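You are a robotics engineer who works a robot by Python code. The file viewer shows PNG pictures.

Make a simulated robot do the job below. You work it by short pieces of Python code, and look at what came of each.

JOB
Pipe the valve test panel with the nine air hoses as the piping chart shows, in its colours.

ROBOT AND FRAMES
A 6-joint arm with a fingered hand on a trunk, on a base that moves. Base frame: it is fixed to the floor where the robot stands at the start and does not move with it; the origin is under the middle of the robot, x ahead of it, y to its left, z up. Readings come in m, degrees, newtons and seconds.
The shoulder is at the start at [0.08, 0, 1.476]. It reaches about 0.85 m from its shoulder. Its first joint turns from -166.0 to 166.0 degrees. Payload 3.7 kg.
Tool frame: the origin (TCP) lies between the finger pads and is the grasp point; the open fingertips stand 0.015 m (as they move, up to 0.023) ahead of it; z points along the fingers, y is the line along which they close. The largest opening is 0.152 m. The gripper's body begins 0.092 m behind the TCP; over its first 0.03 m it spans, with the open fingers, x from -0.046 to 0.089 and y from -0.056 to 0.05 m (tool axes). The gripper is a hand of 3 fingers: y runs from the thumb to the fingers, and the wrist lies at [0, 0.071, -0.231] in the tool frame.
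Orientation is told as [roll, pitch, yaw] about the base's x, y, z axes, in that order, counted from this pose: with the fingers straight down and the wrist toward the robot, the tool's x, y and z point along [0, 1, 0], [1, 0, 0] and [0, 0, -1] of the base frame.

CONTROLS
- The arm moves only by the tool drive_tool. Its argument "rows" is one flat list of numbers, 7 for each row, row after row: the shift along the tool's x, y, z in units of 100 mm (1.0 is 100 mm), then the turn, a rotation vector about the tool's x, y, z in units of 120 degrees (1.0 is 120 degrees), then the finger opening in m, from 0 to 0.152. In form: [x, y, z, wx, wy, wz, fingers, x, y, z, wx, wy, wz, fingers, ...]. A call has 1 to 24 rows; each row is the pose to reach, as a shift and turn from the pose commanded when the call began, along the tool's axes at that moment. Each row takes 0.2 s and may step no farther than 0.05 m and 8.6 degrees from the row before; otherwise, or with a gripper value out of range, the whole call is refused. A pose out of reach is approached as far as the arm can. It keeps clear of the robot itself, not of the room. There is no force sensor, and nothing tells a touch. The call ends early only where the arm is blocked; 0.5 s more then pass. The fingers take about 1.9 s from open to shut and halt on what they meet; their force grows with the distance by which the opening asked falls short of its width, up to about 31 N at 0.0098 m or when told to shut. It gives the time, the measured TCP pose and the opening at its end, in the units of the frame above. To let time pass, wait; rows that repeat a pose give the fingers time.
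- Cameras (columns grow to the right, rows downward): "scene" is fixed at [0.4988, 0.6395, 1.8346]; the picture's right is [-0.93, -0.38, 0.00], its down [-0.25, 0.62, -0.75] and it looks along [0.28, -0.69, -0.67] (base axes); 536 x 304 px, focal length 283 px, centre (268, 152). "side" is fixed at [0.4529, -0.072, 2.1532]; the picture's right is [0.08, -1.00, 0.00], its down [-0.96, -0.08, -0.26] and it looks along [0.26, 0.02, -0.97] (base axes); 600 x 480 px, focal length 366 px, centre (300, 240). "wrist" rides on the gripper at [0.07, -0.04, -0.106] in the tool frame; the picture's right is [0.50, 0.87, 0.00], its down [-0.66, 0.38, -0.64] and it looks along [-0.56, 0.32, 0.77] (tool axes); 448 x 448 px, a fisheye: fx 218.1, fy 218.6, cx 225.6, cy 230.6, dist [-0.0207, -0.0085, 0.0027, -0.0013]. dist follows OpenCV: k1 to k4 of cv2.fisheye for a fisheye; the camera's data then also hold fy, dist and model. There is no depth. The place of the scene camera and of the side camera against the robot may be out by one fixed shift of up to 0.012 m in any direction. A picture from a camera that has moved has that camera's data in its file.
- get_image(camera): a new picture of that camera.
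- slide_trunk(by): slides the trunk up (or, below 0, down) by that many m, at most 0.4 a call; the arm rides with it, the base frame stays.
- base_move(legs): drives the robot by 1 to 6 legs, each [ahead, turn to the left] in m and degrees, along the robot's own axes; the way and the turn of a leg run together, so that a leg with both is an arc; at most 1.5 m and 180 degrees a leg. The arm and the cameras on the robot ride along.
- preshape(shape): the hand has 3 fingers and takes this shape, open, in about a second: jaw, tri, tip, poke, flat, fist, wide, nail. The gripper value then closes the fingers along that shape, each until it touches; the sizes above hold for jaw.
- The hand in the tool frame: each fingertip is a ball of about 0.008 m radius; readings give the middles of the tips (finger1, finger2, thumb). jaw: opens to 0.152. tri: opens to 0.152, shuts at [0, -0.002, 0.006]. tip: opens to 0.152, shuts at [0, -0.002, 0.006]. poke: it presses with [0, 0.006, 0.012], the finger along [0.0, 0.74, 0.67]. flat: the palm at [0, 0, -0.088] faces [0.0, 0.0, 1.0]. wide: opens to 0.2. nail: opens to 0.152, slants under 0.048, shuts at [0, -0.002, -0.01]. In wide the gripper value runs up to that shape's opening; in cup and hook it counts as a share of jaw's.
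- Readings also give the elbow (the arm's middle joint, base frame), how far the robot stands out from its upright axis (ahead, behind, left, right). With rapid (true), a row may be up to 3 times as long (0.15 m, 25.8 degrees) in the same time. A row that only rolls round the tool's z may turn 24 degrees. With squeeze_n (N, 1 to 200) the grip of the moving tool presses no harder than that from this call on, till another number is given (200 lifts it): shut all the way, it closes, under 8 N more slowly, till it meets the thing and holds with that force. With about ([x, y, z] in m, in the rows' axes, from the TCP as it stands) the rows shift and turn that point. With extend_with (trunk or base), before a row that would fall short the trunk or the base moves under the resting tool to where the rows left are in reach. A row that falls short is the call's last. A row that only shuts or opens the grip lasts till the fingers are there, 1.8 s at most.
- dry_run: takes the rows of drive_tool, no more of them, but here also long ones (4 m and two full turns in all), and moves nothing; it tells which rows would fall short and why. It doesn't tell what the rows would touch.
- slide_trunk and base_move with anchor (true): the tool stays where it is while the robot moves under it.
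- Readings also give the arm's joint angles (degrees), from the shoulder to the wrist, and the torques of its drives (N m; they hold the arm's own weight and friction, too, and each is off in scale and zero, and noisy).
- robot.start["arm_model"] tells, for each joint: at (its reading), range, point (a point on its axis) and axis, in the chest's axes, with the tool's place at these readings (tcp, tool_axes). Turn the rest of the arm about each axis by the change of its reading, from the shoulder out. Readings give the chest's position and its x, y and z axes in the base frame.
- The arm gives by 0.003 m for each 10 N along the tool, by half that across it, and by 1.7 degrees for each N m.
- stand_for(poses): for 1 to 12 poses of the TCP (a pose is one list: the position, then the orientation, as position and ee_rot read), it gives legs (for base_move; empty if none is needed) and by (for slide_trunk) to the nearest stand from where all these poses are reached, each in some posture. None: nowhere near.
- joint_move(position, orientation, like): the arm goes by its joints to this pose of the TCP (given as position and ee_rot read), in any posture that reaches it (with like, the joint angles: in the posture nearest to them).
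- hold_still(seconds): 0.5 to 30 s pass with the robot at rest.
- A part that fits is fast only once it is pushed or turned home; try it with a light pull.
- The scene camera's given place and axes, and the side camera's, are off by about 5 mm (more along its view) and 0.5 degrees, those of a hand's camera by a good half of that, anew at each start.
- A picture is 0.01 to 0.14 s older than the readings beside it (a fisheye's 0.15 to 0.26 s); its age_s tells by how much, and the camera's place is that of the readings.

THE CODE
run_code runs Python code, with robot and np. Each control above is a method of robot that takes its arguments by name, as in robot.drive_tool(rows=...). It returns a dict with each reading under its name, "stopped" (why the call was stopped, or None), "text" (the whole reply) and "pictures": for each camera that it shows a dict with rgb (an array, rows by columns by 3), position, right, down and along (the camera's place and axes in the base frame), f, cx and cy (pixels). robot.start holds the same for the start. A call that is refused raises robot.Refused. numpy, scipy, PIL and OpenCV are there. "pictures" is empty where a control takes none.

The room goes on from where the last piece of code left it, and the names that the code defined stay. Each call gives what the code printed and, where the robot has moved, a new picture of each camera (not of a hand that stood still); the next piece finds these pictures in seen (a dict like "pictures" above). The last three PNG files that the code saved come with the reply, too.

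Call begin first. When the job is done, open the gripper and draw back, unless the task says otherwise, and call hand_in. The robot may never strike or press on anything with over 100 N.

Request:
begin()

```text
The code runs in /workdir/runs/start0.
clock: 0.0
position: [0.4021, -0.3596, 0.9867]
ee_rot: [0.0, -0.1, 0.1]
grip_width: 0.1517
shape: jaw
fingertips: [[0.0728, 0.0423, 0.0056], [-0.0728, 0.042, 0.0059], [0.0008, -0.0841, 0.0053]]
joint angles: [42.6, 47.1, 0.0, 39.4, -28.7, -115.2, -48.3]
joint torques: [2.59, 13.47, 1.54, 7.06, -0.22, -0.17, 0.15]
elbow: [0.2869, -0.1869, 1.2694]
trunk travel left (down, up): [-0.836, 0.004]
robot x, y, heading: [0.0022, -0.0003, 0.1]
stands out: [0.534, 0.268, 0.304, 0.446]
chest position: [-0.0012, -0.0005, 1.4757]
chest axes: [[1.0, 0.0, 0.0], [0.0, 1.0, 0.0001], [0.0, -0.0001, 1.0]]
at 0 s; pictures: scene, wrist, side
```

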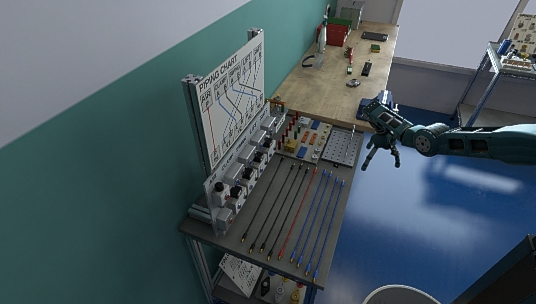

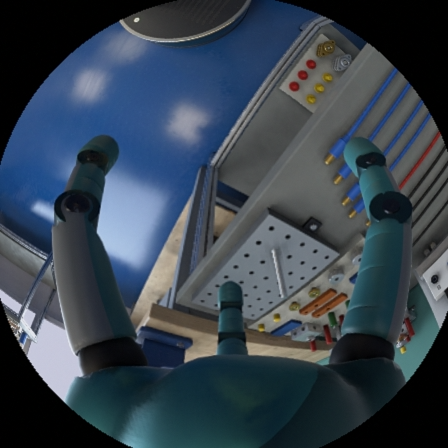

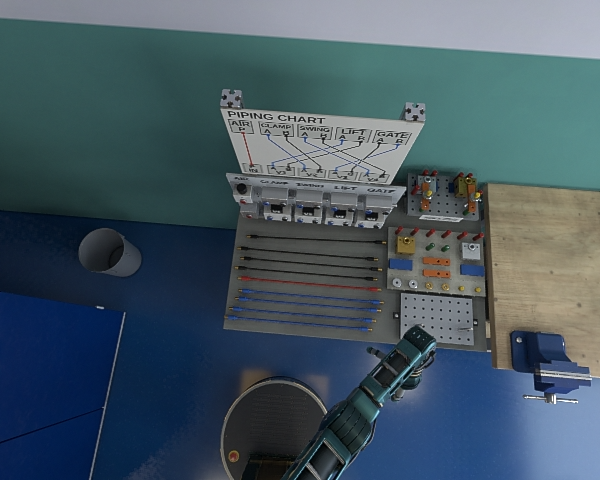

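```python
import cv2, json
from PIL import Image
print({k:v for k,v in robot.start.items() if k not in('pictures','text')})
P=robot.start['pictures']
for k,v in P.items(): print(k,{a:b for a,b in v.items() if a!='rgb'})
def save(img,name,crop=None,s=1):
    if crop: img=img[crop[1]:crop[3],crop[0]:crop[2]]
    im=cv2.resize(img,None,fx=s,fy=s,interpolation=cv2.INTER_CUBIC)
    Image.fromarray(im).save(name)
save(P['side']['rgb'],'a.png',(210,80,430,240),6)
save(P['side']['rgb'],'b.png',(210,200,430,350),6)
save(P['scene']['rgb'],'c.png',(170,20,370,290),5)
```

```text
{'stopped': None, 'clock': 0.0, 'position': [0.4021, -0.3596, 0.9867], 'ee_rot': [0.0, -0.1, 0.1], 'grip_width': 0.1517, 'shape': 'jaw', 'fingertips': [[0.0728, 0.0423, 0.0056], [-0.0728, 0.042, 0.0059], [0.0008, -0.0841, 0.0053]], 'joint angles': [42.6, 47.1, 0.0, 39.4, -28.7, -115.2, -48.3], 'joint torques': [2.59, 13.47, 1.54, 7.06, -0.22, -0.17, 0.15], 'elbow': [0.2869, -0.1869, 1.2694], 'trunk travel left (down, up)': [-0.836, 0.004], 'robot x, y, heading': [0.0022, -0.0003, 0.1], 'stands out': [0.534, 0.268, 0.304, 0.446], 'chest position': [-0.0012, -0.0005, 1.4757], 'chest axes': [[1.0, 0.0, 0.0], [0.0, 1.0, 0.0001], [0.0, -0.0001, 1.0]], 'arm_model': {'at': [42.58, 47.06, 0.0, 39.41, -28.72, -115.17, -48.26], 'range': [[-164.0, 164.0], [-66.0, 124.0], [0.0, 0.0], [2.0, 147.0], [-164.0, 164.0], [-115.0, 55.0], [-172.0, 172.0]], 'point': [[0.08, 0.0002, 0.0983], [0.08, 0.0002, 0.0001], [0.1352, -0.0505, -0.0697], [0.2815, -0.1851, -0.2067], [0.3415, -0.2402, -0.2469], [0.4723, -0.3603, -0.2578], [0.4273, -0.3604, -0.3114]], 'axis': [[0.0, -0.0001, -1.0], [-0.6766, -0.7363, 0.0001], [0.0, 0.0, 0.0], [-0.6766, -0.7363, 0.0001], [0.7349, -0.6753, -0.0614], [-0.5716, -0.6657, 0.4798], [-0.6428, -0.0002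, -0.766]], 'slides': [False, False, False, False, False, False, False], 'tcp': [0.4016, -0.3604, -0.4884], 'tool_axes': [[0.0, 1.0, -0.0002], [1.0, 0.0, 0.0], [0.0, -0.0002, -1.0]]}}
scene {'position': array([0.4988, 0.6395, 1.8346]), 'right': array([-0.9264, -0.3764,  0.    ]), 'down': array([-0.2507,  0.6171, -0.7459]), 'along': array([ 0.2808, -0.691 , -0.6661]), 'f': 283.1, 'cx': 268.0, 'cy': 152.0, 'age_s': 0.037}
wrist {'position': array([ 0.3624, -0.2909,  1.0935]), 'right': array([0.8655, 0.5009, 0.0011]), 'down': array([ 0.3824, -0.6621,  0.6445]), 'along': array([ 0.3236, -0.5574, -0.7646]), 'f': 218.1, 'cx': 225.6, 'cy': 230.6, 'fy': 218.6, 'dist': array([-0.0207, -0.0085,  0.0027, -0.0013]), 'model': 'fisheye', 'age_s': 0.25}
side {'position': array([ 0.4529, -0.072 ,  2.1532]), 'right': array([ 0.0829, -0.9966,  0.    ]), 'down': array([-0.962 , -0.0801, -0.2612]), 'along': array([ 0.2603,  0.0217, -0.9653]), 'f': 366.4, 'cx': 300.0, 'cy': 240.0, 'age_s': 0.044}
at 0 s; pictures: a.png, b.png, c.png
```

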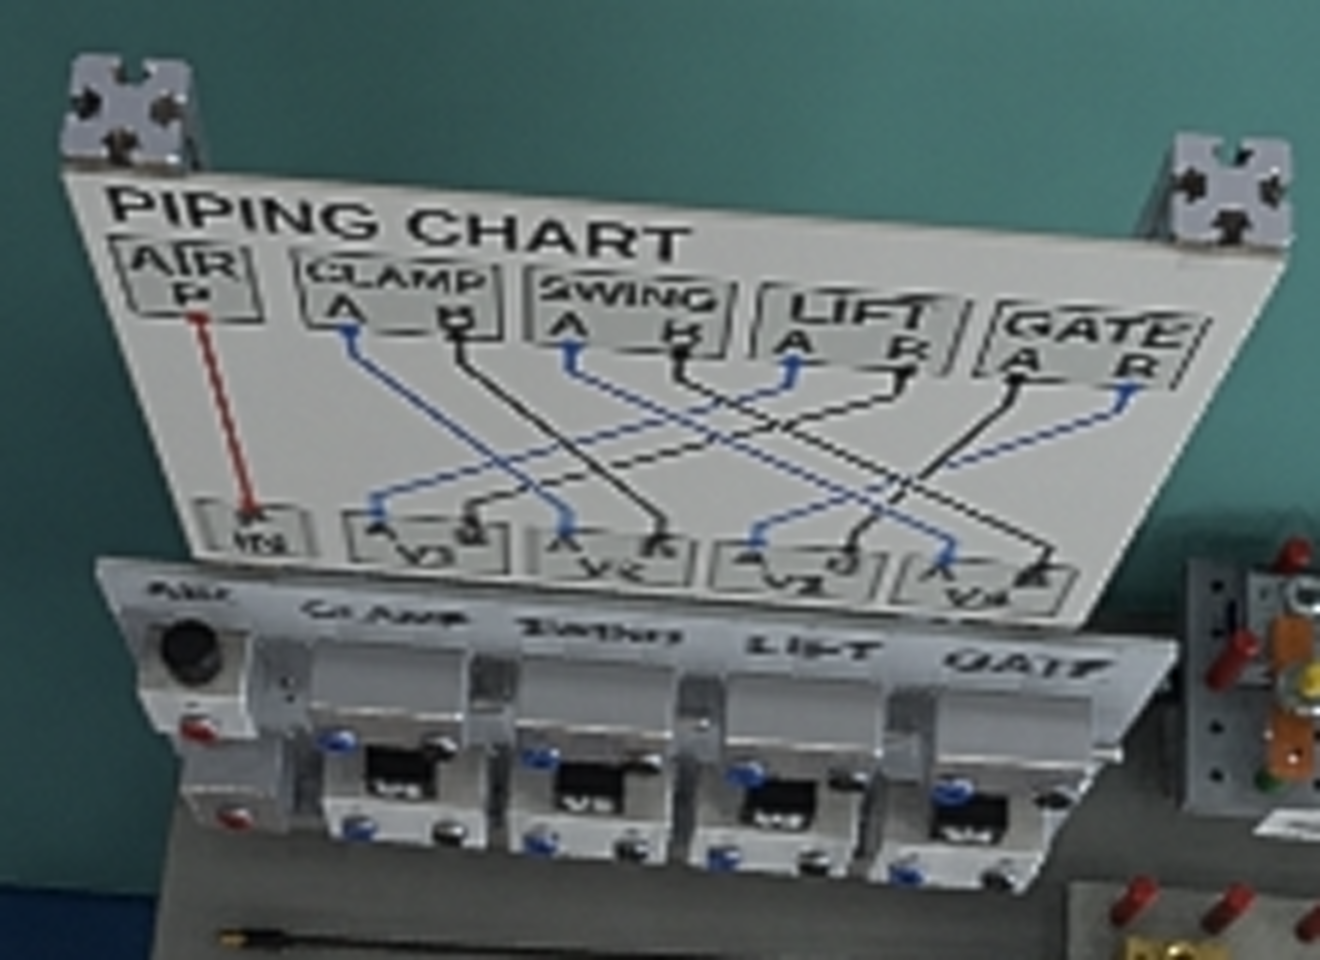

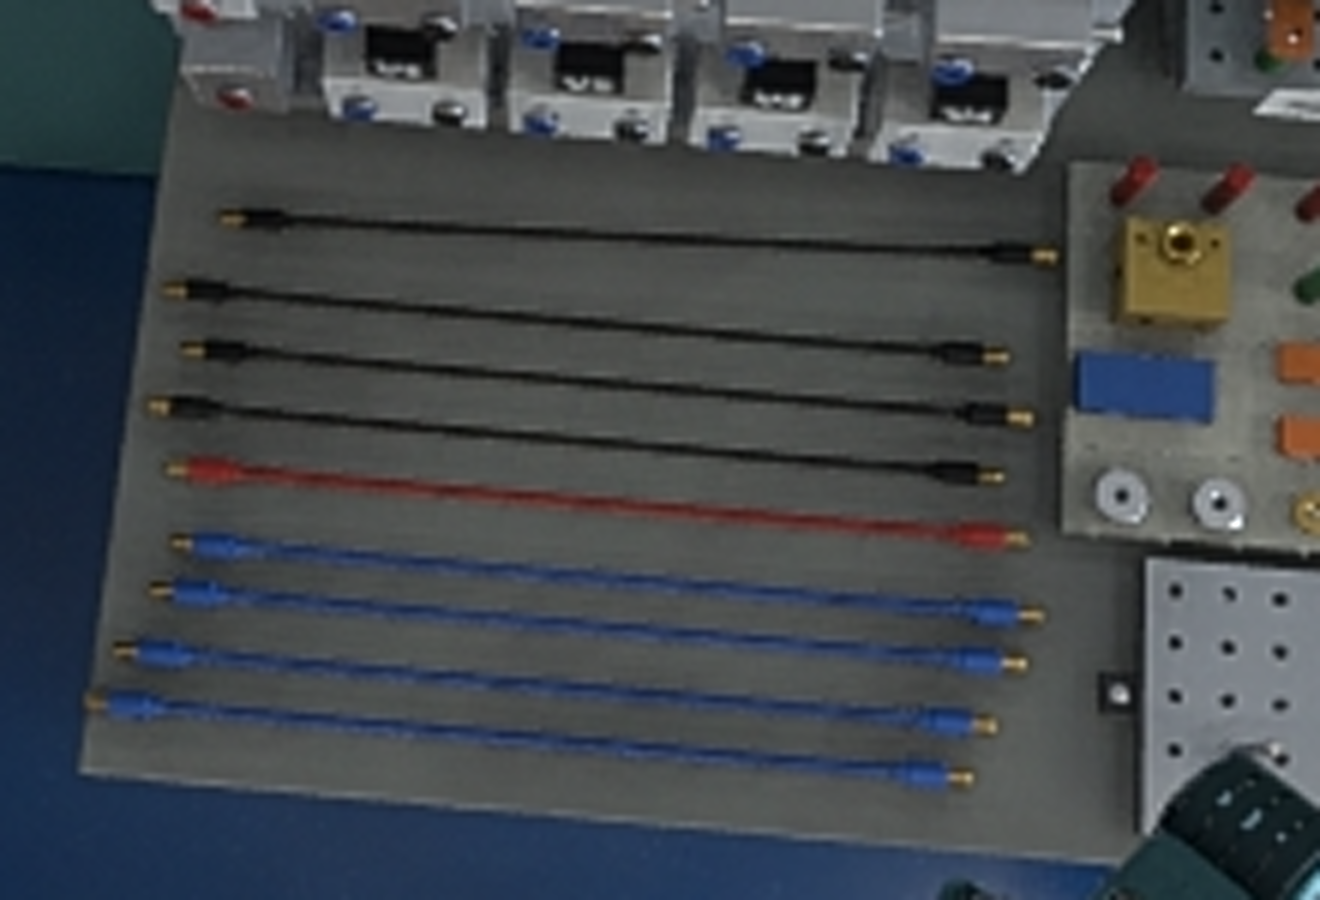

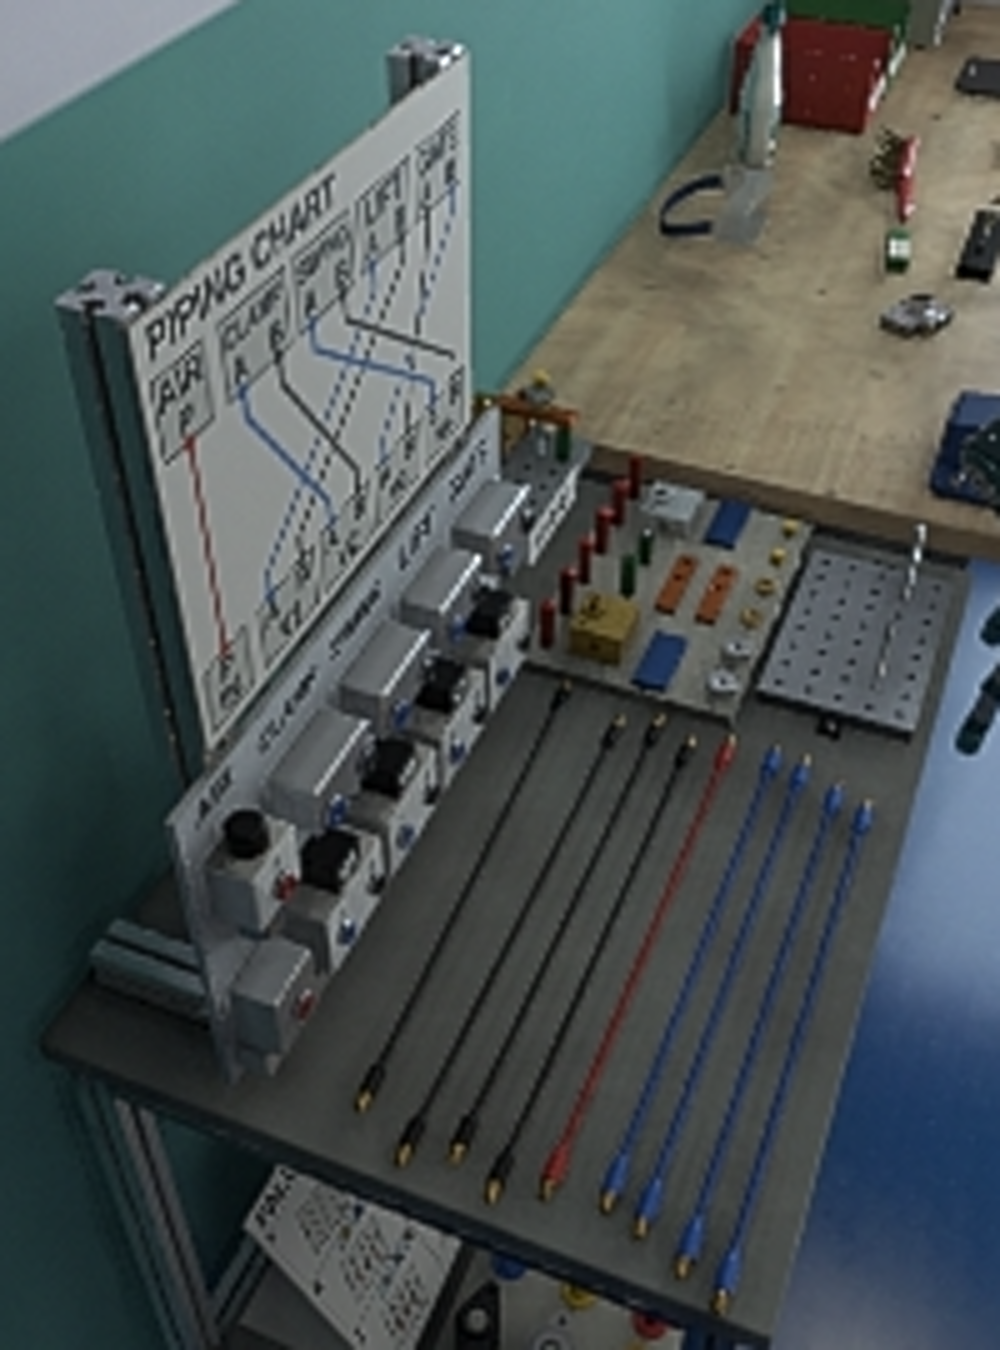

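```python
from scipy.spatial.transform import Rotation as Rot
from scipy.optimize import least_squares
np.set_printoptions(precision=4,suppress=True,linewidth=160)
def ray(c,u,v):
    if c.get('model')=='fisheye':
        x=(u-c['cx'])/c['f']; y=(v-c['cy'])/c['fy']; td=np.hypot(x,y); k=c['dist']; t=td
        for _ in range(20):
            t=td/(1+k[0]*t**2+k[1]*t**4+k[2]*t**6+k[3]*t**8)
        s=np.sin(t)/max(td,1e-9); d=np.array([x*s,y*s,np.cos(t)])
    else:
        d=np.array([(u-c['cx'])/c['f'],(v-c['cy'])/c['f'],1.])
    d=d[0]*np.array(c['right'])+d[1]*np.array(c['down'])+d[2]*np.array(c['along'])
    return np.array(c['position']),d/np.linalg.norm(d)
def proj(c,p):
    p=np.atleast_2d(p)-np.array(c['position'])
    x=p@c['right'];y=p@c['down'];z=p@c['along']
    if c.get('model')=='fisheye':
        r=np.hypot(x,y);t=np.arctan2(r,z);k=c['dist']
        td=t*(1+k[0]*t**2+k[1]*t**4+k[2]*t**6+k[3]*t**8)
        s=td/np.maximum(r,1e-12)
        o=np.stack([c['cx']+c['f']*x*s,c['cy']+c['fy']*y*s],-1)
    else: o=np.stack([c['cx']+c['f']*x/z,c['cy']+c['f']*y/z],-1)
    return o[0] if len(o)==1 else o
def tri(rays):
    A=np.zeros((3,3));b=np.zeros(3)
    for o,d in rays:
        M=np.eye(3)-np.outer(d,d);A+=M;b+=M@o
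    p=np.linalg.solve(A,b)
    return p,[float(np.linalg.norm(np.cross(p-o,d))) for o,d in rays]
def hit(c,u,v,axis,val):
    o,d=ray(c,u,v);return o+d*(val-o[axis])/d[axis]
A=lambda u,v:ray(P['side'],210+(u+.5)/6-.5,80+(v+.5)/6-.5)
B=lambda u,v:ray(P['side'],210+(u+.5)/6-.5,200+(v+.5)/6-.5)
C=lambda u,v:ray(P['scene'],170+(u+.5)/5-.5,20+(v+.5)/5-.5)
for n,b,c in [('k1L',(232,217),(364,1102)),('k1R',(1045,257),(566,686)),('k2L',(175,290),(403,1155)),('redL',(175,469),(547,1190)),('redR',(1017,540),(731,740)),('b4L',(97,704),(721,1300)),('b4R',(962,777),(867,805)),
  ('INP',(235,97),(304,1005)),('AIRP',(198,10),(288,886)),('V1A',(358,110),(347,932)),('ClampA',(340,20),(337,812)),('V2A',(540,122),(405,833)),('V4A',(905,155),(502,678)),('GateA',(952,70),(505,555)),('corner',(82,770),(770,1340))]:
    print(n,tri([B(*b),C(*c)]))
print('chart TL',tri([A(65,172),C(130,320)]),'TR',tri([A(1288,255),C(468,55)]))
print('panel TL',tri([A(100,562),C(170,822)]),'TR',tri([A(1175,643),C(498,410)]))
```

```text
k1L (array([0.8003, 0.1447, 0.879 ]), [0.003362281786603296, 0.0033622817866033063])
k1R (array([ 0.8157, -0.3439,  0.8807]), [0.003536413153815243, 0.003536413153815323])
k2L (array([0.7536, 0.1732, 0.8797]), [0.004636623989610379, 0.0046366239896105535])
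redL (array([0.6468, 0.1592, 0.8801]), [0.0048354856040877005, 0.0048354856040877395])
redR (array([ 0.6445, -0.3318,  0.8809]), [0.003369130598531624, 0.003369130598531506])
b4L (array([0.5104, 0.1868, 0.8762]), [0.005515898522540683, 0.005515898522540798])
b4R (array([ 0.5087, -0.3063,  0.8716]), [0.003174857631902348, 0.003174857631902342])
INP (array([0.8468, 0.1366, 0.9675]), [0.0030659487551834776, 0.003065948755183083])
AIRP (array([0.8459, 0.137 , 1.1033]), [0.0020700330481310527, 0.0020700330481314517])
V1A (array([0.8462, 0.0662, 0.9671]), [0.004188595066049314, 0.004188595066049026])
ClampA (array([0.847 , 0.0645, 1.1011]), [0.0017478520879790457, 0.0017478520879786893])
V2A (array([ 0.846 , -0.0378,  0.9706]), [0.0037819670004832534, 0.003781967000483343])
V4A (array([ 0.8452, -0.2454,  0.9646]), [0.0034437630212671546, 0.0034437630212671736])
GateA (array([ 0.845 , -0.2468,  1.1048]), [0.0022058633341194974, 0.0022058633341195386])
corner (array([0.4734, 0.1933, 0.8611]), [0.005253088428255068, 0.005253088428255148])
chart TL (array([0.895 , 0.1285, 1.5003]), [0.0011500916065714905, 0.0011500916065712663]) TR (array([ 0.8956, -0.2883,  1.4972]), [0.0021060337999130956, 0.0021060337999133888])
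panel TL (array([0.896 , 0.1779, 1.1873]), [0.0020430016946597525, 0.0020430016946598076]) TR (array([ 0.892 , -0.336 ,  1.1871]), [0.0024220949602473713, 0.002422094960247607])
at 0 s; pictures: none, as the robot has not moved
```

```python
R0=np.array([[0,1,0],[1,0,0],[0,0,-1.]]).T
def e2R(e): return Rot.from_euler('xyz',e,degrees=True).as_matrix()@R0
def R2e(R): return Rot.from_matrix(R@R0.T).as_euler('xyz',degrees=True)
class S: pass
st=S(); st.r=robot.start; st.g=0.152
def upd(r):
    st.r=r; st.p=np.array(r['position']); st.R=e2R(r['ee_rot']); st.q=np.array(r['joint angles'])
    if r.get('stopped'): print('STOPPED:',r['stopped'])
    return r
upd(robot.start)
def grip(g,sq=None,n=1):
    kw={} if sq is None else {'squeeze_n':sq}
    st.g=g
    return upd(robot.drive_tool(rows=[0,0,0,0,0,0,g]*n,**kw))
for sh in ['jaw','tip','tri','nail']:
    r=upd(robot.preshape(shape=sh))
    for g in [0.08,0.04,0.025,0.012,0.0]:
        r=grip(g); print(sh,g,r['grip_width'],r['fingertips'],r['clock'])
        if g==0.012:
            save(robot.get_image(camera='wrist')['pictures']['wrist']['rgb'],f'{sh}.png',None,2)
print(r['text']); print(r['pictures'].keys())
```

```text
jaw 0.08 0.079 [[0.041, 0.0243, 0.0062], [-0.0413, 0.024, 0.0062], [-0.0002, -0.0481, 0.0057]] 2.9
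jaw 0.04 0.0418 [[0.023, 0.0128, 0.0051], [-0.0233, 0.0127, 0.0041], [0.0001, -0.0283, 0.0049]] 4.3
jaw 0.025 0.0242 [[0.0133, 0.0072, 0.0039], [-0.0132, 0.0076, 0.0053], [0.0008, -0.0169, 0.0052]] 5.5
jaw 0.012 0.0126 [[0.0111, 0.0054, 0.0051], [-0.0111, 0.0062, 0.005], [0.0002, -0.0129, 0.0051]] 6.5
jaw 0.0 0.0002 [[0.0065, 0.0028, 0.0062], [-0.0056, 0.0034, 0.006], [-0.001, -0.0062, 0.0058]] 7.7
tip 0.08 0.078 [[0.0408, 0.0245, 0.0059], [-0.0414, 0.0241, 0.0056], [-0.0002, -0.0464, 0.006]] 10.7
tip 0.04 0.0401 [[0.0227, 0.0131, 0.0056], [-0.0237, 0.0125, 0.0056], [-0.0003, -0.0282, 0.0059]] 12.3
tip 0.025 0.0232 [[0.0163, 0.0088, 0.0064], [-0.0158, 0.0101, 0.0059], [0.0, -0.0194, 0.0055]] 13.6
tip 0.012 0.0118 [[0.0122, 0.0065, 0.0053], [-0.0122, 0.0073, 0.0055], [-0.0005, -0.0144, 0.0061]] 14.5
tip 0.0 0.0 [[0.0058, 0.0036, 0.0044], [-0.0045, 0.0035, 0.0053], [-0.0001, -0.0061, 0.0057]] 15.6
tri 0.08 0.0795 [[0.0413, 0.0235, 0.0059], [-0.0404, 0.0233, 0.0059], [-0.0001, -0.0496, 0.0059]] 18.5
tri 0.04 0.0393 [[0.0251, 0.0134, 0.007], [-0.025, 0.0139, 0.0063], [-0.0004, -0.029, 0.0068]] 19.9
tri 0.025 0.0236 [[0.0173, 0.0102, 0.0056], [-0.0165, 0.0102, 0.0067], [0.0005, -0.0198, 0.0056]] 21.0
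tri 0.012 0.0129 [[0.0133, 0.0067, 0.0059], [-0.0128, 0.0074, 0.0054], [-0.0001, -0.016, 0.0058]] 21.9
tri 0.0 0.0003 [[0.0049, 0.0032, 0.0054], [-0.0051, 0.0034, 0.0052], [-0.0001, -0.0053, 0.0068]] 23.0
nail 0.08 0.0792 [[0.0413, 0.0228, 0.006], [-0.0405, 0.0219, 0.006], [-0.0002, -0.0496, 0.0062]] 25.8
nail 0.04 0.0399 [[0.0243, 0.0149, -0.0107], [-0.025, 0.0139, -0.0102], [-0.0002, -0.029, -0.0107]] 27.2
nail 0.025 0.0228 [[0.014, 0.0073, -0.0118], [-0.0138, 0.0075, -0.0117], [-0.0003, -0.0191, -0.0104]] 28.5
nail 0.012 0.0119 [[0.0107, 0.0061, -0.0121], [-0.0098, 0.0066, -0.0121], [-0.0002, -0.013, -0.0106]] 29.6
nail 0.0 0.0 [[0.0061, 0.0031, -0.0105], [-0.0062, 0.0026, -0.0104], [-0.0001, -0.0067, -0.0102]] 30.7
clock: 30.7
position: [0.4022, -0.3596, 0.9867]
ee_rot: [0.0, -0.1, 0.1]
grip_width: 0.0
shape: nail
fingertips: [[0.0061, 0.0031, -0.0105], [-0.0062, 0.0026, -0.0104], [-0.0001, -0.0067, -0.0102]]
joint angles: [42.6, 47.1, 0.0, 39.4, -28.7, -115.2, -48.3]
joint torques: [2.49, 13.39, 1.43, 7.04, -0.21, -0.14, 0.14]
elbow: [0.2869, -0.1869, 1.2694]
joints allow a turn about the tool's z of: [30.0, -120.0]
trunk travel left (down, up): [-0.836, 0.004]
robot x, y, heading: [0.0022, -0.0003, 0.1]
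stands out: [0.535, 0.268, 0.304, 0.421]
chest position: [-0.0011, -0.0005, 1.4757]
chest axes: [[1.0, 0.0, 0.0], [0.0, 1.0, 0.0001], [0.0, -0.0001, 1.0]]
dict_keys([])
at 31 s; pictures: scene, wrist, side, tip.png, tri.png, nail.png
```

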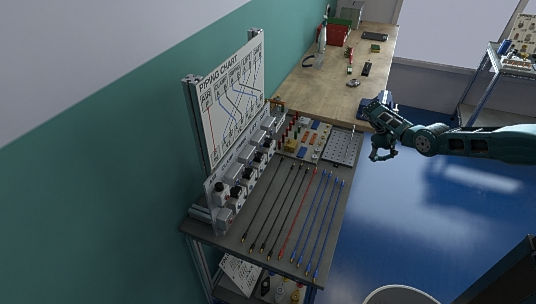

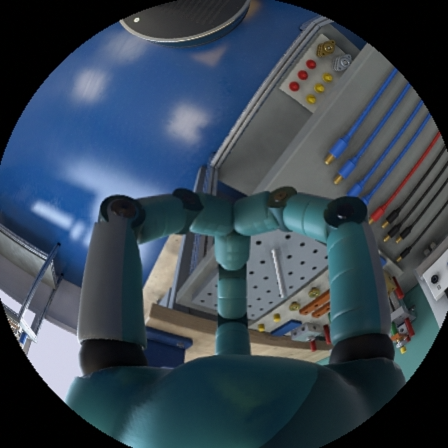

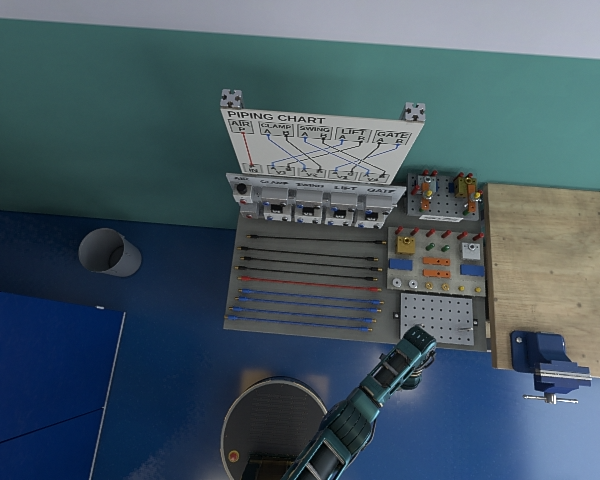

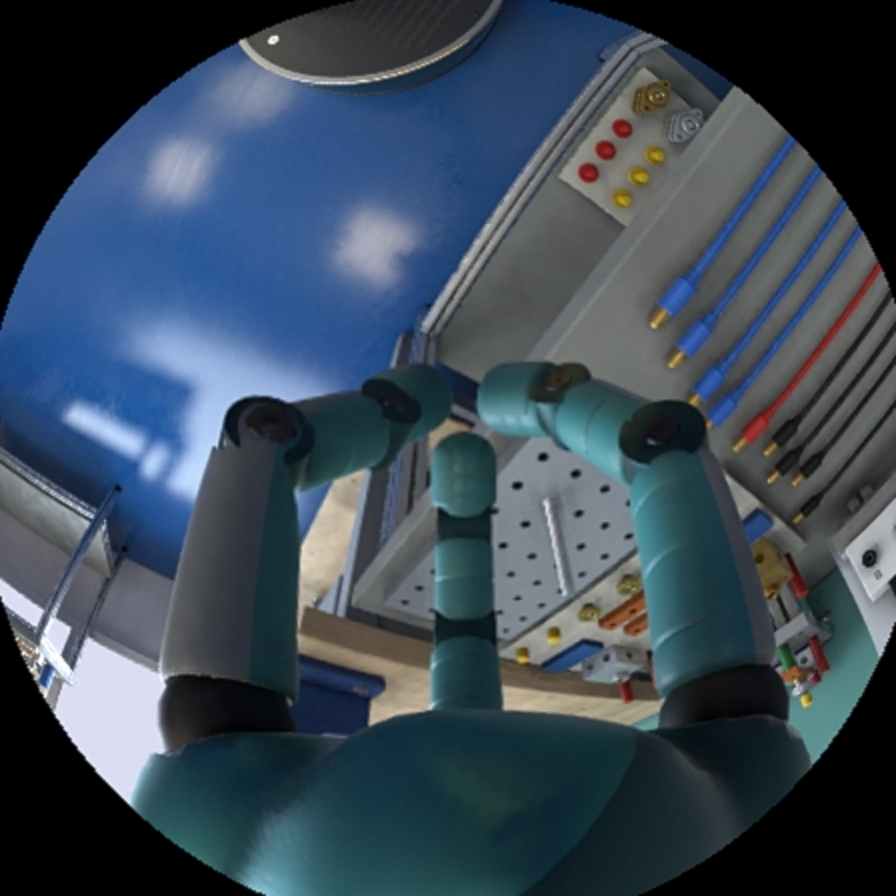

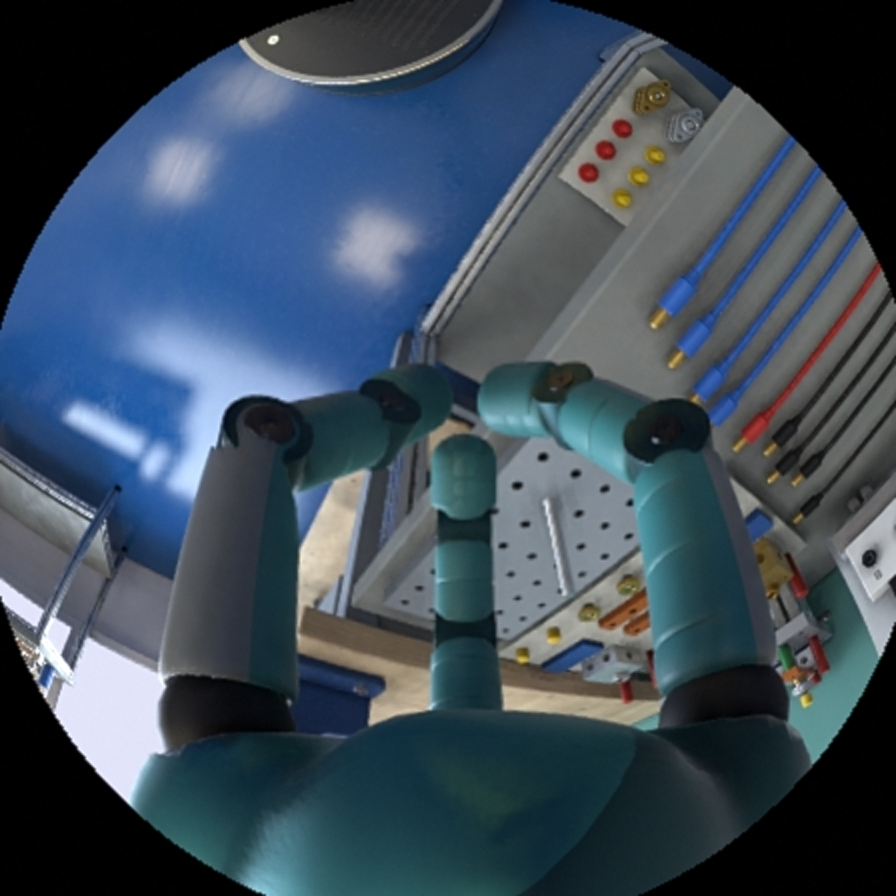

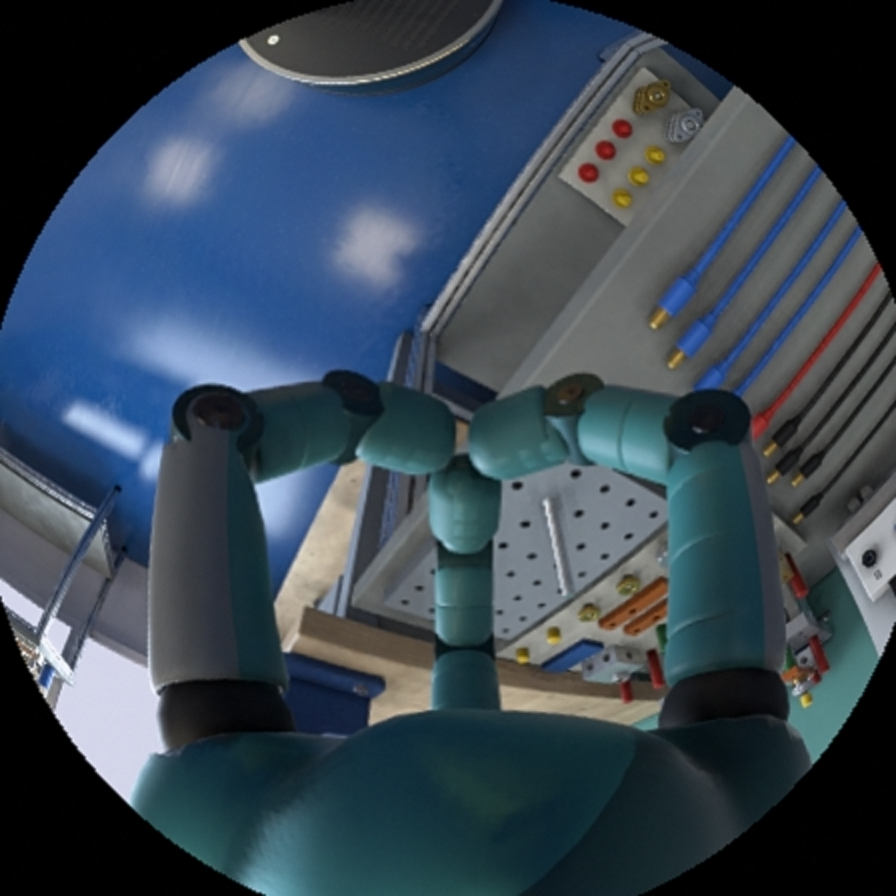

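```python
AM=robot.start['arm_model']
at=np.array(AM['at']);pts=np.array(AM['point']);axs=np.array(AM['axis']);rng=np.array(AM['range'])
tcp0=np.array(AM['tcp']);TA=np.array(AM['tool_axes']).T
JI=[0,1,3,4,5,6]
def rodr(a,t):
    K=np.array([[0,-a[2],a[1]],[a[2],0,-a[0]],[-a[1],a[0],0]]);return np.eye(3)+np.sin(t)*K+(1-np.cos(t))*K@K
def chest(): return np.array(st.r['chest position']),np.array(st.r['chest axes']).T
def fk(q,ch=None,allp=False):
    cp,cR=ch or chest()
    R=np.eye(3);t=np.zeros(3);out=[]
    for i in JI:
        out.append(cp+cR@(R@pts[i]+t))
        Ri=rodr(axs[i]/np.linalg.norm(axs[i]),np.radians(q[i]-at[i])); ti=pts[i]-Ri@pts[i]
        t=R@ti+t;R=R@Ri
    p=cp+cR@(R@tcp0+t);Rt=cR@R@TA
    return (p,Rt,out) if allp else (p,Rt)
def ik(p,R,q0,ch=None):
    def f(x):
        q=np.zeros(7);q[JI]=x;pp,RR=fk(q,ch)
        return np.r_[(pp-p)*3,Rot.from_matrix(RR@R.T).as_rotvec()]
    x0=np.clip(np.array(q0,float)[JI],rng[JI,0]+.01,rng[JI,1]-.01)
    s=least_squares(f,x0,bounds=(rng[JI,0],rng[JI,1]),x_scale=50,max_nfev=60)
    q=np.zeros(7);q[JI]=s.x;return q,np.linalg.norm(s.fun)
def allik(p,R,ch=None,n=14):
    rs=np.random.RandomState(0);sol=[]
    for k in range(n):
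        q0=np.array([rs.uniform(-40,40),rs.uniform(0,60),0,rs.uniform(20,100),rs.uniform(-160,160),rs.uniform(-100,50),rs.uniform(-170,170)])
        q,e=ik(p,R,q0,ch)
        if e<2e-3 and not any(np.abs(q-s).max()<3 for s in sol): sol.append(q)
    return sol
print(fk(st.q,allp=True))
for q in ([0,0,0,0,0,0,0],[0,0,0,90,0,0,0],[0,30,0,0,0,-45,0]): print(q,fk(np.array(q,float),allp=True))
for nm,p,e in [('down',[.65,0,.95],[0,0,0]),('down90',[.65,0,.95],[0,0,90]),('down180',[.65,0,.95],[0,0,180]),('down-90',[.65,0,.95],[0,0,-90])]:
    print(nm,[s.round(0) for s in allik(np.array(p),e2R(e))])
```

```text
(array([ 0.4006, -0.3609,  0.9876]), array([[ 0.0001,  1.    ,  0.0003],
       [ 1.    , -0.0001,  0.0006],
       [ 0.0006,  0.0003, -1.    ]]), [array([ 0.0789, -0.0003,  1.574 ]), array([ 0.0789, -0.0003,  1.4758]), array([ 0.2804, -0.1857,  1.2692]), array([ 0.3404, -0.2409,  1.229 ]), array([ 0.4712, -0.361 ,  1.2182]), array([ 0.4262, -0.3611,  1.1646])])
[0, 0, 0, 0, 0, 0, 0] (array([ 0.1731, -0.0003,  0.6508]), array([[-0.0001,  0.7659,  0.6429],
       [ 1.    ,  0.    ,  0.0001],
       [ 0.    ,  0.6429, -0.7659]]), [array([ 0.0789, -0.0003,  1.574 ]), array([ 0.0789, -0.0003,  1.4758]), array([ 0.114 , -0.0004,  1.1345]), array([ 0.0789, -0.0004,  1.0507]), array([ 0.0789, -0.0003,  0.8728]), array([ 0.079 , -0.0004,  0.8028])])
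[0, 0, 0, 90, 0, 0, 0] (array([ 0.5977, -0.0003,  1.1937]), array([[-0.    , -0.6429,  0.7659],
       [ 1.    ,  0.    ,  0.0001],
       [-0.0001,  0.7659,  0.6429]]), [array([ 0.0789, -0.0003,  1.574 ]), array([ 0.0789, -0.0003,  1.4758]), array([ 0.114 , -0.0004,  1.1345]), array([ 0.1977, -0.0004,  1.0994]), array([ 0.3757, -0.0003,  1.0995]), array([ 0.4456, -0.0004,  1.0995])])
[0, 30, 0, 0, 0, -45, 0] (array([ 0.4139, -0.0004,  0.7147]), array([[-0.0001,  0.9062,  0.4228],
       [ 1.    ,  0.0001,  0.    ],
       [-0.    ,  0.4228, -0.9062]]), [array([ 0.0789, -0.0003,  1.574 ]), array([ 0.0789, -0.0003,  1.4758]), array([ 0.2799, -0.0004,  1.1978]), array([ 0.2914, -0.0004,  1.1077]), array([ 0.3804, -0.0003,  0.9536]), array([ 0.3624, -0.0004,  0.886 ])])
down []
down90 []
down180 []
down-90 []
at 31 s; pictures: none, as the robot has not moved
```

```python
def sync(): st.cp=st.p.copy(); st.cR=st.R.copy()
sync()
def send(poses,g=None,sq=None,quiet=False,**kw):
    """poses: list of (p,R[,g]) in base frame, already finely stepped"""
    if g is not None: st.g=g
    if sq is not None: kw['squeeze_n']=sq
    for i in range(0,len(poses),24):
        rows=[];ch=poses[i:i+24]
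        for t in ch:
            p,R=t[0],t[1]
            if len(t)>2: st.g=t[2]
            rows+=list(st.cR.T@(p-st.cp)/0.1)+list(np.degrees(Rot.from_matrix(st.cR.T@R).as_rotvec())/120)+[st.g]
        r=upd(robot.drive_tool(rows=[float(x) for x in rows],**kw))
        st.cp=np.array(ch[-1][0],float);st.cR=ch[-1][1].copy()
        dp=st.p-st.cp;da=np.degrees(Rot.from_matrix(st.R@st.cR.T).as_rotvec())
        if r.get('stopped') or np.linalg.norm(dp)>0.012 or np.linalg.norm(da)>4:
            print('DEVIATION',dp,da,r['text']); sync(); raise RuntimeError('move fell short')
    if not quiet: print('t',r['clock'],'p',st.p,'dp(mm)',(dp*1000).round(1),'da',da.round(1),'q',st.q,'w',r['grip_width'])
    return r
def interp(p0,Ra,p1,Rb,step=0.035,ang=7):
    rv=Rot.from_matrix(Rb@Ra.T).as_rotvec()
    n=int(max(1,np.ceil(np.linalg.norm(p1-p0)/step),np.ceil(np.degrees(np.linalg.norm(rv))/ang)))
    return [(p0+(p1-p0)*k/n,Rot.from_rotvec(rv*k/n).as_matrix()@Ra) for k in range(1,n+1)]
def move(p=None,R=None,g=None,step=0.035,ang=7,**kw):
    p=st.cp if p is None else np.array(p,float);R=st.cR if R is None else R
    return send(interp(st.cp,st.cR,p,R,step,ang),g,**kw)
def jpath(q0,q1,step=0.035,ang=7):
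    n=2
    while True:
        L=[fk(q0+(q1-q0)*k/n) for k in range(n+1)]
        if all(np.linalg.norm(a[0]-b[0])<step and Rot.from_matrix(a[1]@b[1].T).magnitude()<np.radians(ang) for a,b in zip(L,L[1:])): return L
        n=int(n*1.2)+1
def jmove(q1,**kw):
    L=jpath(st.q,np.array(q1,float)); dp=st.cp-L[0][0]; dR=st.cR@L[0][1].T
    return send([(p+dp,dR@R) for p,R in L[1:]],**kw)
shots=[]
def shot(cam='wrist'):
    r=robot.get_image(camera=cam);c=r['pictures'][cam];c['p']=st.p.copy();c['R']=st.R.copy();c['cp']=st.cp.copy();c['cR']=st.cR.copy();c['tips']=np.array(st.r['fingertips']);c['cam']=cam
    shots.append(c);return c
def Rzy(z,y):
    z=np.array(z,float);z/=np.linalg.norm(z);y=np.array(y,float);y=y-z*(y@z);y/=np.linalg.norm(y);return np.stack([np.cross(y,z),y,z],1)
upd(robot.preshape(shape='jaw'));st.g=0.152
Rh=Rzy([1,0,0],[0,0,1])
print(R2e(Rh))
for p in ([.65,0,1.25],[.7,-0.1,1.3],[.65,-0.1,1.15]):
    print(p,[s.round(0) for s in allik(np.array(p),Rh)])
```

```text
solution.py:74: UserWarning: Gimbal lock detected. Setting third angle to zero since it is not possible to uniquely determine all angles.
[  0. -90.   0.]
[0.65, 0, 1.25] [array([ -0.,  17.,   0., 119.,  -0., -85.,   0.])]
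[0.7, -0.1, 1.3] [array([ 14.,  30.,   0., 108.,  11., -89.,  -9.])]
[0.65, -0.1, 1.15] [array([ 16.,  11.,   0., 102.,  14., -65., -16.])]
at 32 s; pictures: scene, wrist, side
```

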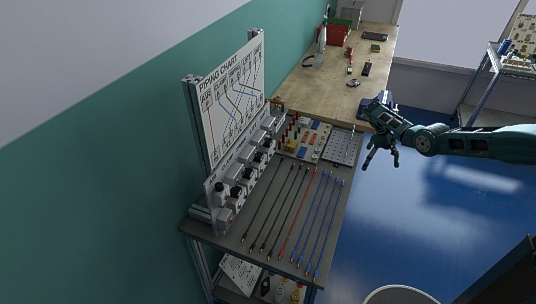

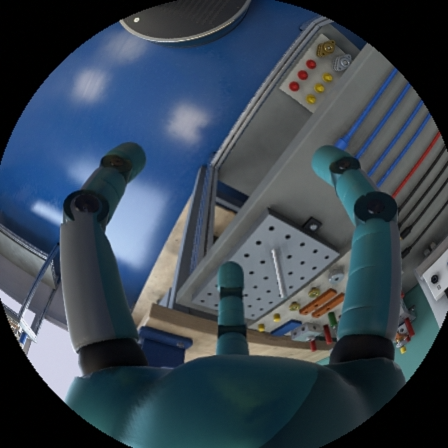

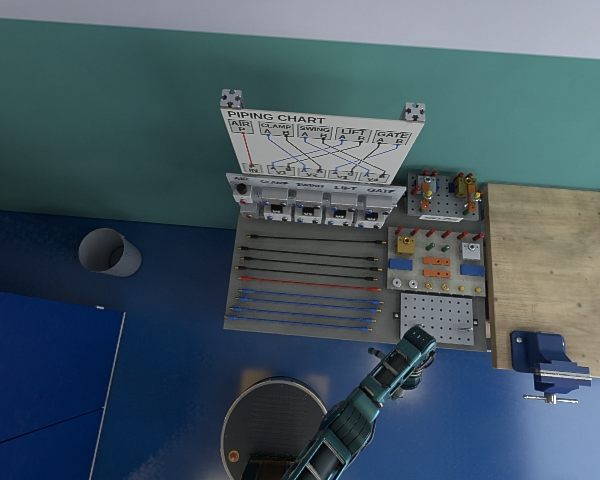

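```python
q1=np.array([14,30,0,108,11,-89,-9.])
L=jpath(st.q,q1);print(np.array([l[0] for l in L])[::2])
jmove(q1)
c=shot();save(c['rgb'],'a.png',None,2.5)
```

```text
[[ 0.4005 -0.3609  0.9876]
 [ 0.448  -0.3575  0.9952]
 [ 0.4948 -0.3491  1.0087]
 [ 0.5396 -0.3354  1.0278]
 [ 0.5811 -0.3164  1.0523]
 [ 0.6182 -0.2924  1.0815]
 [ 0.6496 -0.2638  1.115 ]
 [ 0.6745 -0.2311  1.1521]
 [ 0.6919 -0.1951  1.1919]
 [ 0.7013 -0.1567  1.2336]
 [ 0.7023 -0.117   1.2764]]
t 36.6 p [ 0.7019 -0.0965  1.2972] dp(mm) [ 0.6 -0.9  0.2] da [ 0.1  0.1 -0.2] q [ 13.9  30.    0.  107.9  10.8 -88.8  -8.9] w 0.1514
at 37 s; pictures: scene, wrist, side, a.png
```

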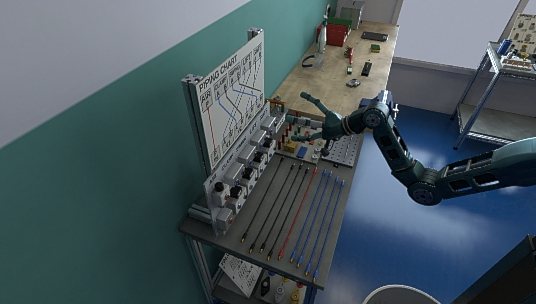

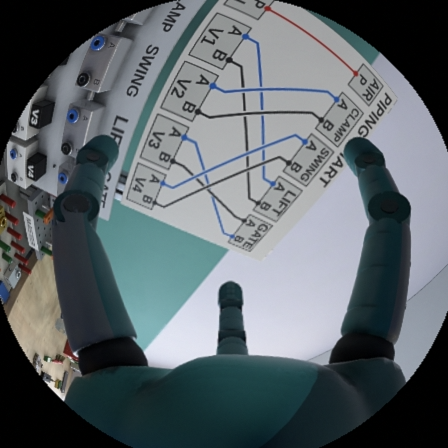

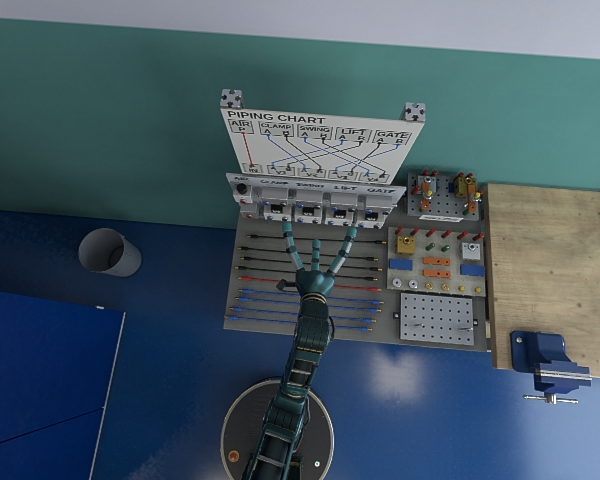

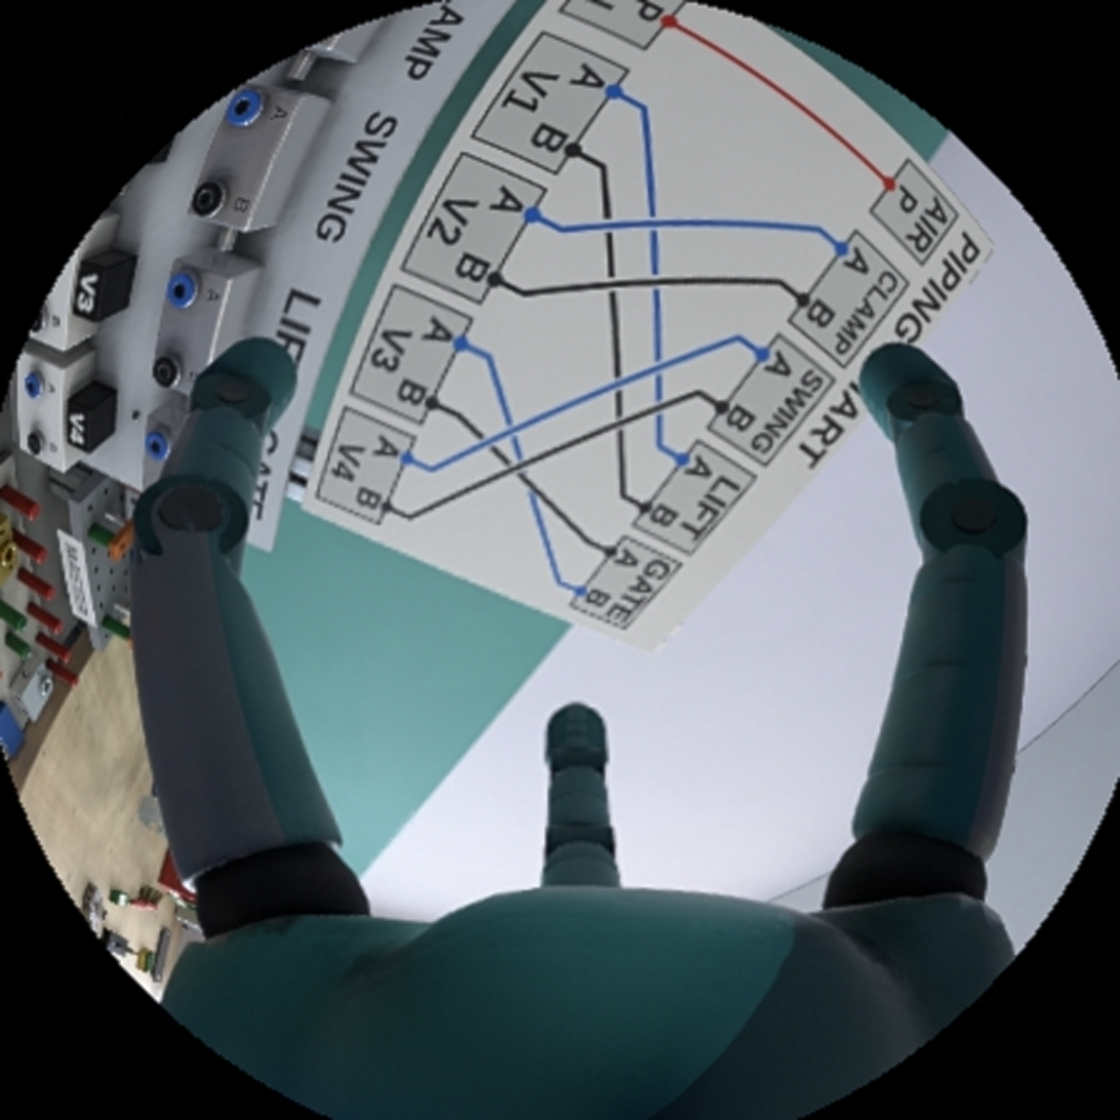

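```python
move([0.62,-0.07,1.28])
upd(robot.base_move(legs=[[0.10,0]]));sync();print(st.r['text'])
upd(robot.slide_trunk(by=-0.10));sync();print(st.r['text'])
def virt(c,target,up=(0,0,1),half=0.05,size=800,interp=cv2.INTER_CUBIC):
    """pinhole view from the camera's place, centred on target, +-half metres wide there"""
    o=np.array(c['position']);d=np.array(target,float)-o;D=np.linalg.norm(d);d/=D
    r=np.cross(d,np.array(up,float));r/=np.linalg.norm(r);dn=np.cross(d,r)
    f=size/2/half*D
    v=dict(position=o,right=r,down=dn,along=d,f=f,cx=size/2-.5,cy=size/2-.5)
    u,w=np.meshgrid(np.arange(size),np.arange(size))
    X=o+d+((u.ravel()-v['cx'])/f)[:,None]*r+((w.ravel()-v['cy'])/f)[:,None]*dn
    m=proj(c,X).astype(np.float32).reshape(size,size,2)
    v['rgb']=cv2.remap(c['rgb'],m[...,0],m[...,1],interp);return v
def gam(im,g=0.7): return (255*(im/255.)**g).astype(np.uint8)
move([0.76,-0.03,1.10])
c=shot();v=virt(c,[0.846,-0.03,1.09],half=0.12,size=1000);save(v['rgb'],'a.png')
```

```text
t 37.7 p [ 0.6197 -0.0713  1.2789] dp(mm) [-0.3 -1.3 -1.1] da [-0.   0.1 -0.2] q [ 13.   17.3   0.  126.6  10.2 -94.7  -7.3] w 0.1514
clock: 39.5
position: [0.72, -0.0725, 1.2813]
ee_rot: [83.3, -89.6, -83.4]
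grip_width: 0.1514
shape: jaw
fingertips: [[0.0734, 0.0422, 0.0066], [-0.0723, 0.0422, 0.0068], [0.0001, -0.0844, 0.0059]]
joint angles: [13.0, 17.3, 0.0, 126.6, 10.2, -94.7, -7.3]
joint torques: [2.62, 7.99, 1.56, 7.44, 0.34, 1.15, 0.18]
elbow: [0.3144, -0.0297, 1.1616]
trunk travel left (down, up): [-0.836, 0.004]
robot x, y, heading: [0.1023, 0.0024, -0.1]
stands out: [0.635, 0.268, 0.304, 0.304]
chest position: [0.1001, 0.0005, 1.4759]
chest axes: [[1.0, 0.0, 0.0007], [0.0, 1.0, 0.0], [-0.0007, 0.0, 1.0]]
clock: 41.3
position: [0.7222, -0.0707, 1.1803]
ee_rot: [85.0, -89.5, -85.1]
grip_width: 0.1514
shape: jaw
fingertips: [[0.0734, 0.0422, 0.0066], [-0.0723, 0.0422, 0.0068], [0.0001, -0.0844, 0.0059]]
joint angles: [13.0, 17.5, 0.0, 126.6, 10.2, -94.8, -7.2]
joint torques: [2.51, 7.92, 1.51, 6.93, 0.34, 1.27, 0.15]
elbow: [0.3135, -0.0296, 1.0613]
trunk travel left (down, up): [-0.736, 0.104]
robot x, y, heading: [0.1022, 0.0024, -0.1]
stands out: [0.636, 0.268, 0.304, 0.304]
chest position: [0.1004, -0.001, 1.3763]
chest axes: [[1.0, 0.0, 0.0], [0.0, 1.0, 0.0001], [0.0, -0.0001, 1.0]]
t 42.4 p [ 0.7577 -0.0315  1.1006] dp(mm) [-2.3 -1.5  0.6] da [-0.1 -0.   0.1] q [  5.1  13.3   0.  111.3   4.3 -74.8  -4.1] w 0.1514
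at 42 s; pictures: scene, wrist, side, a.png
```

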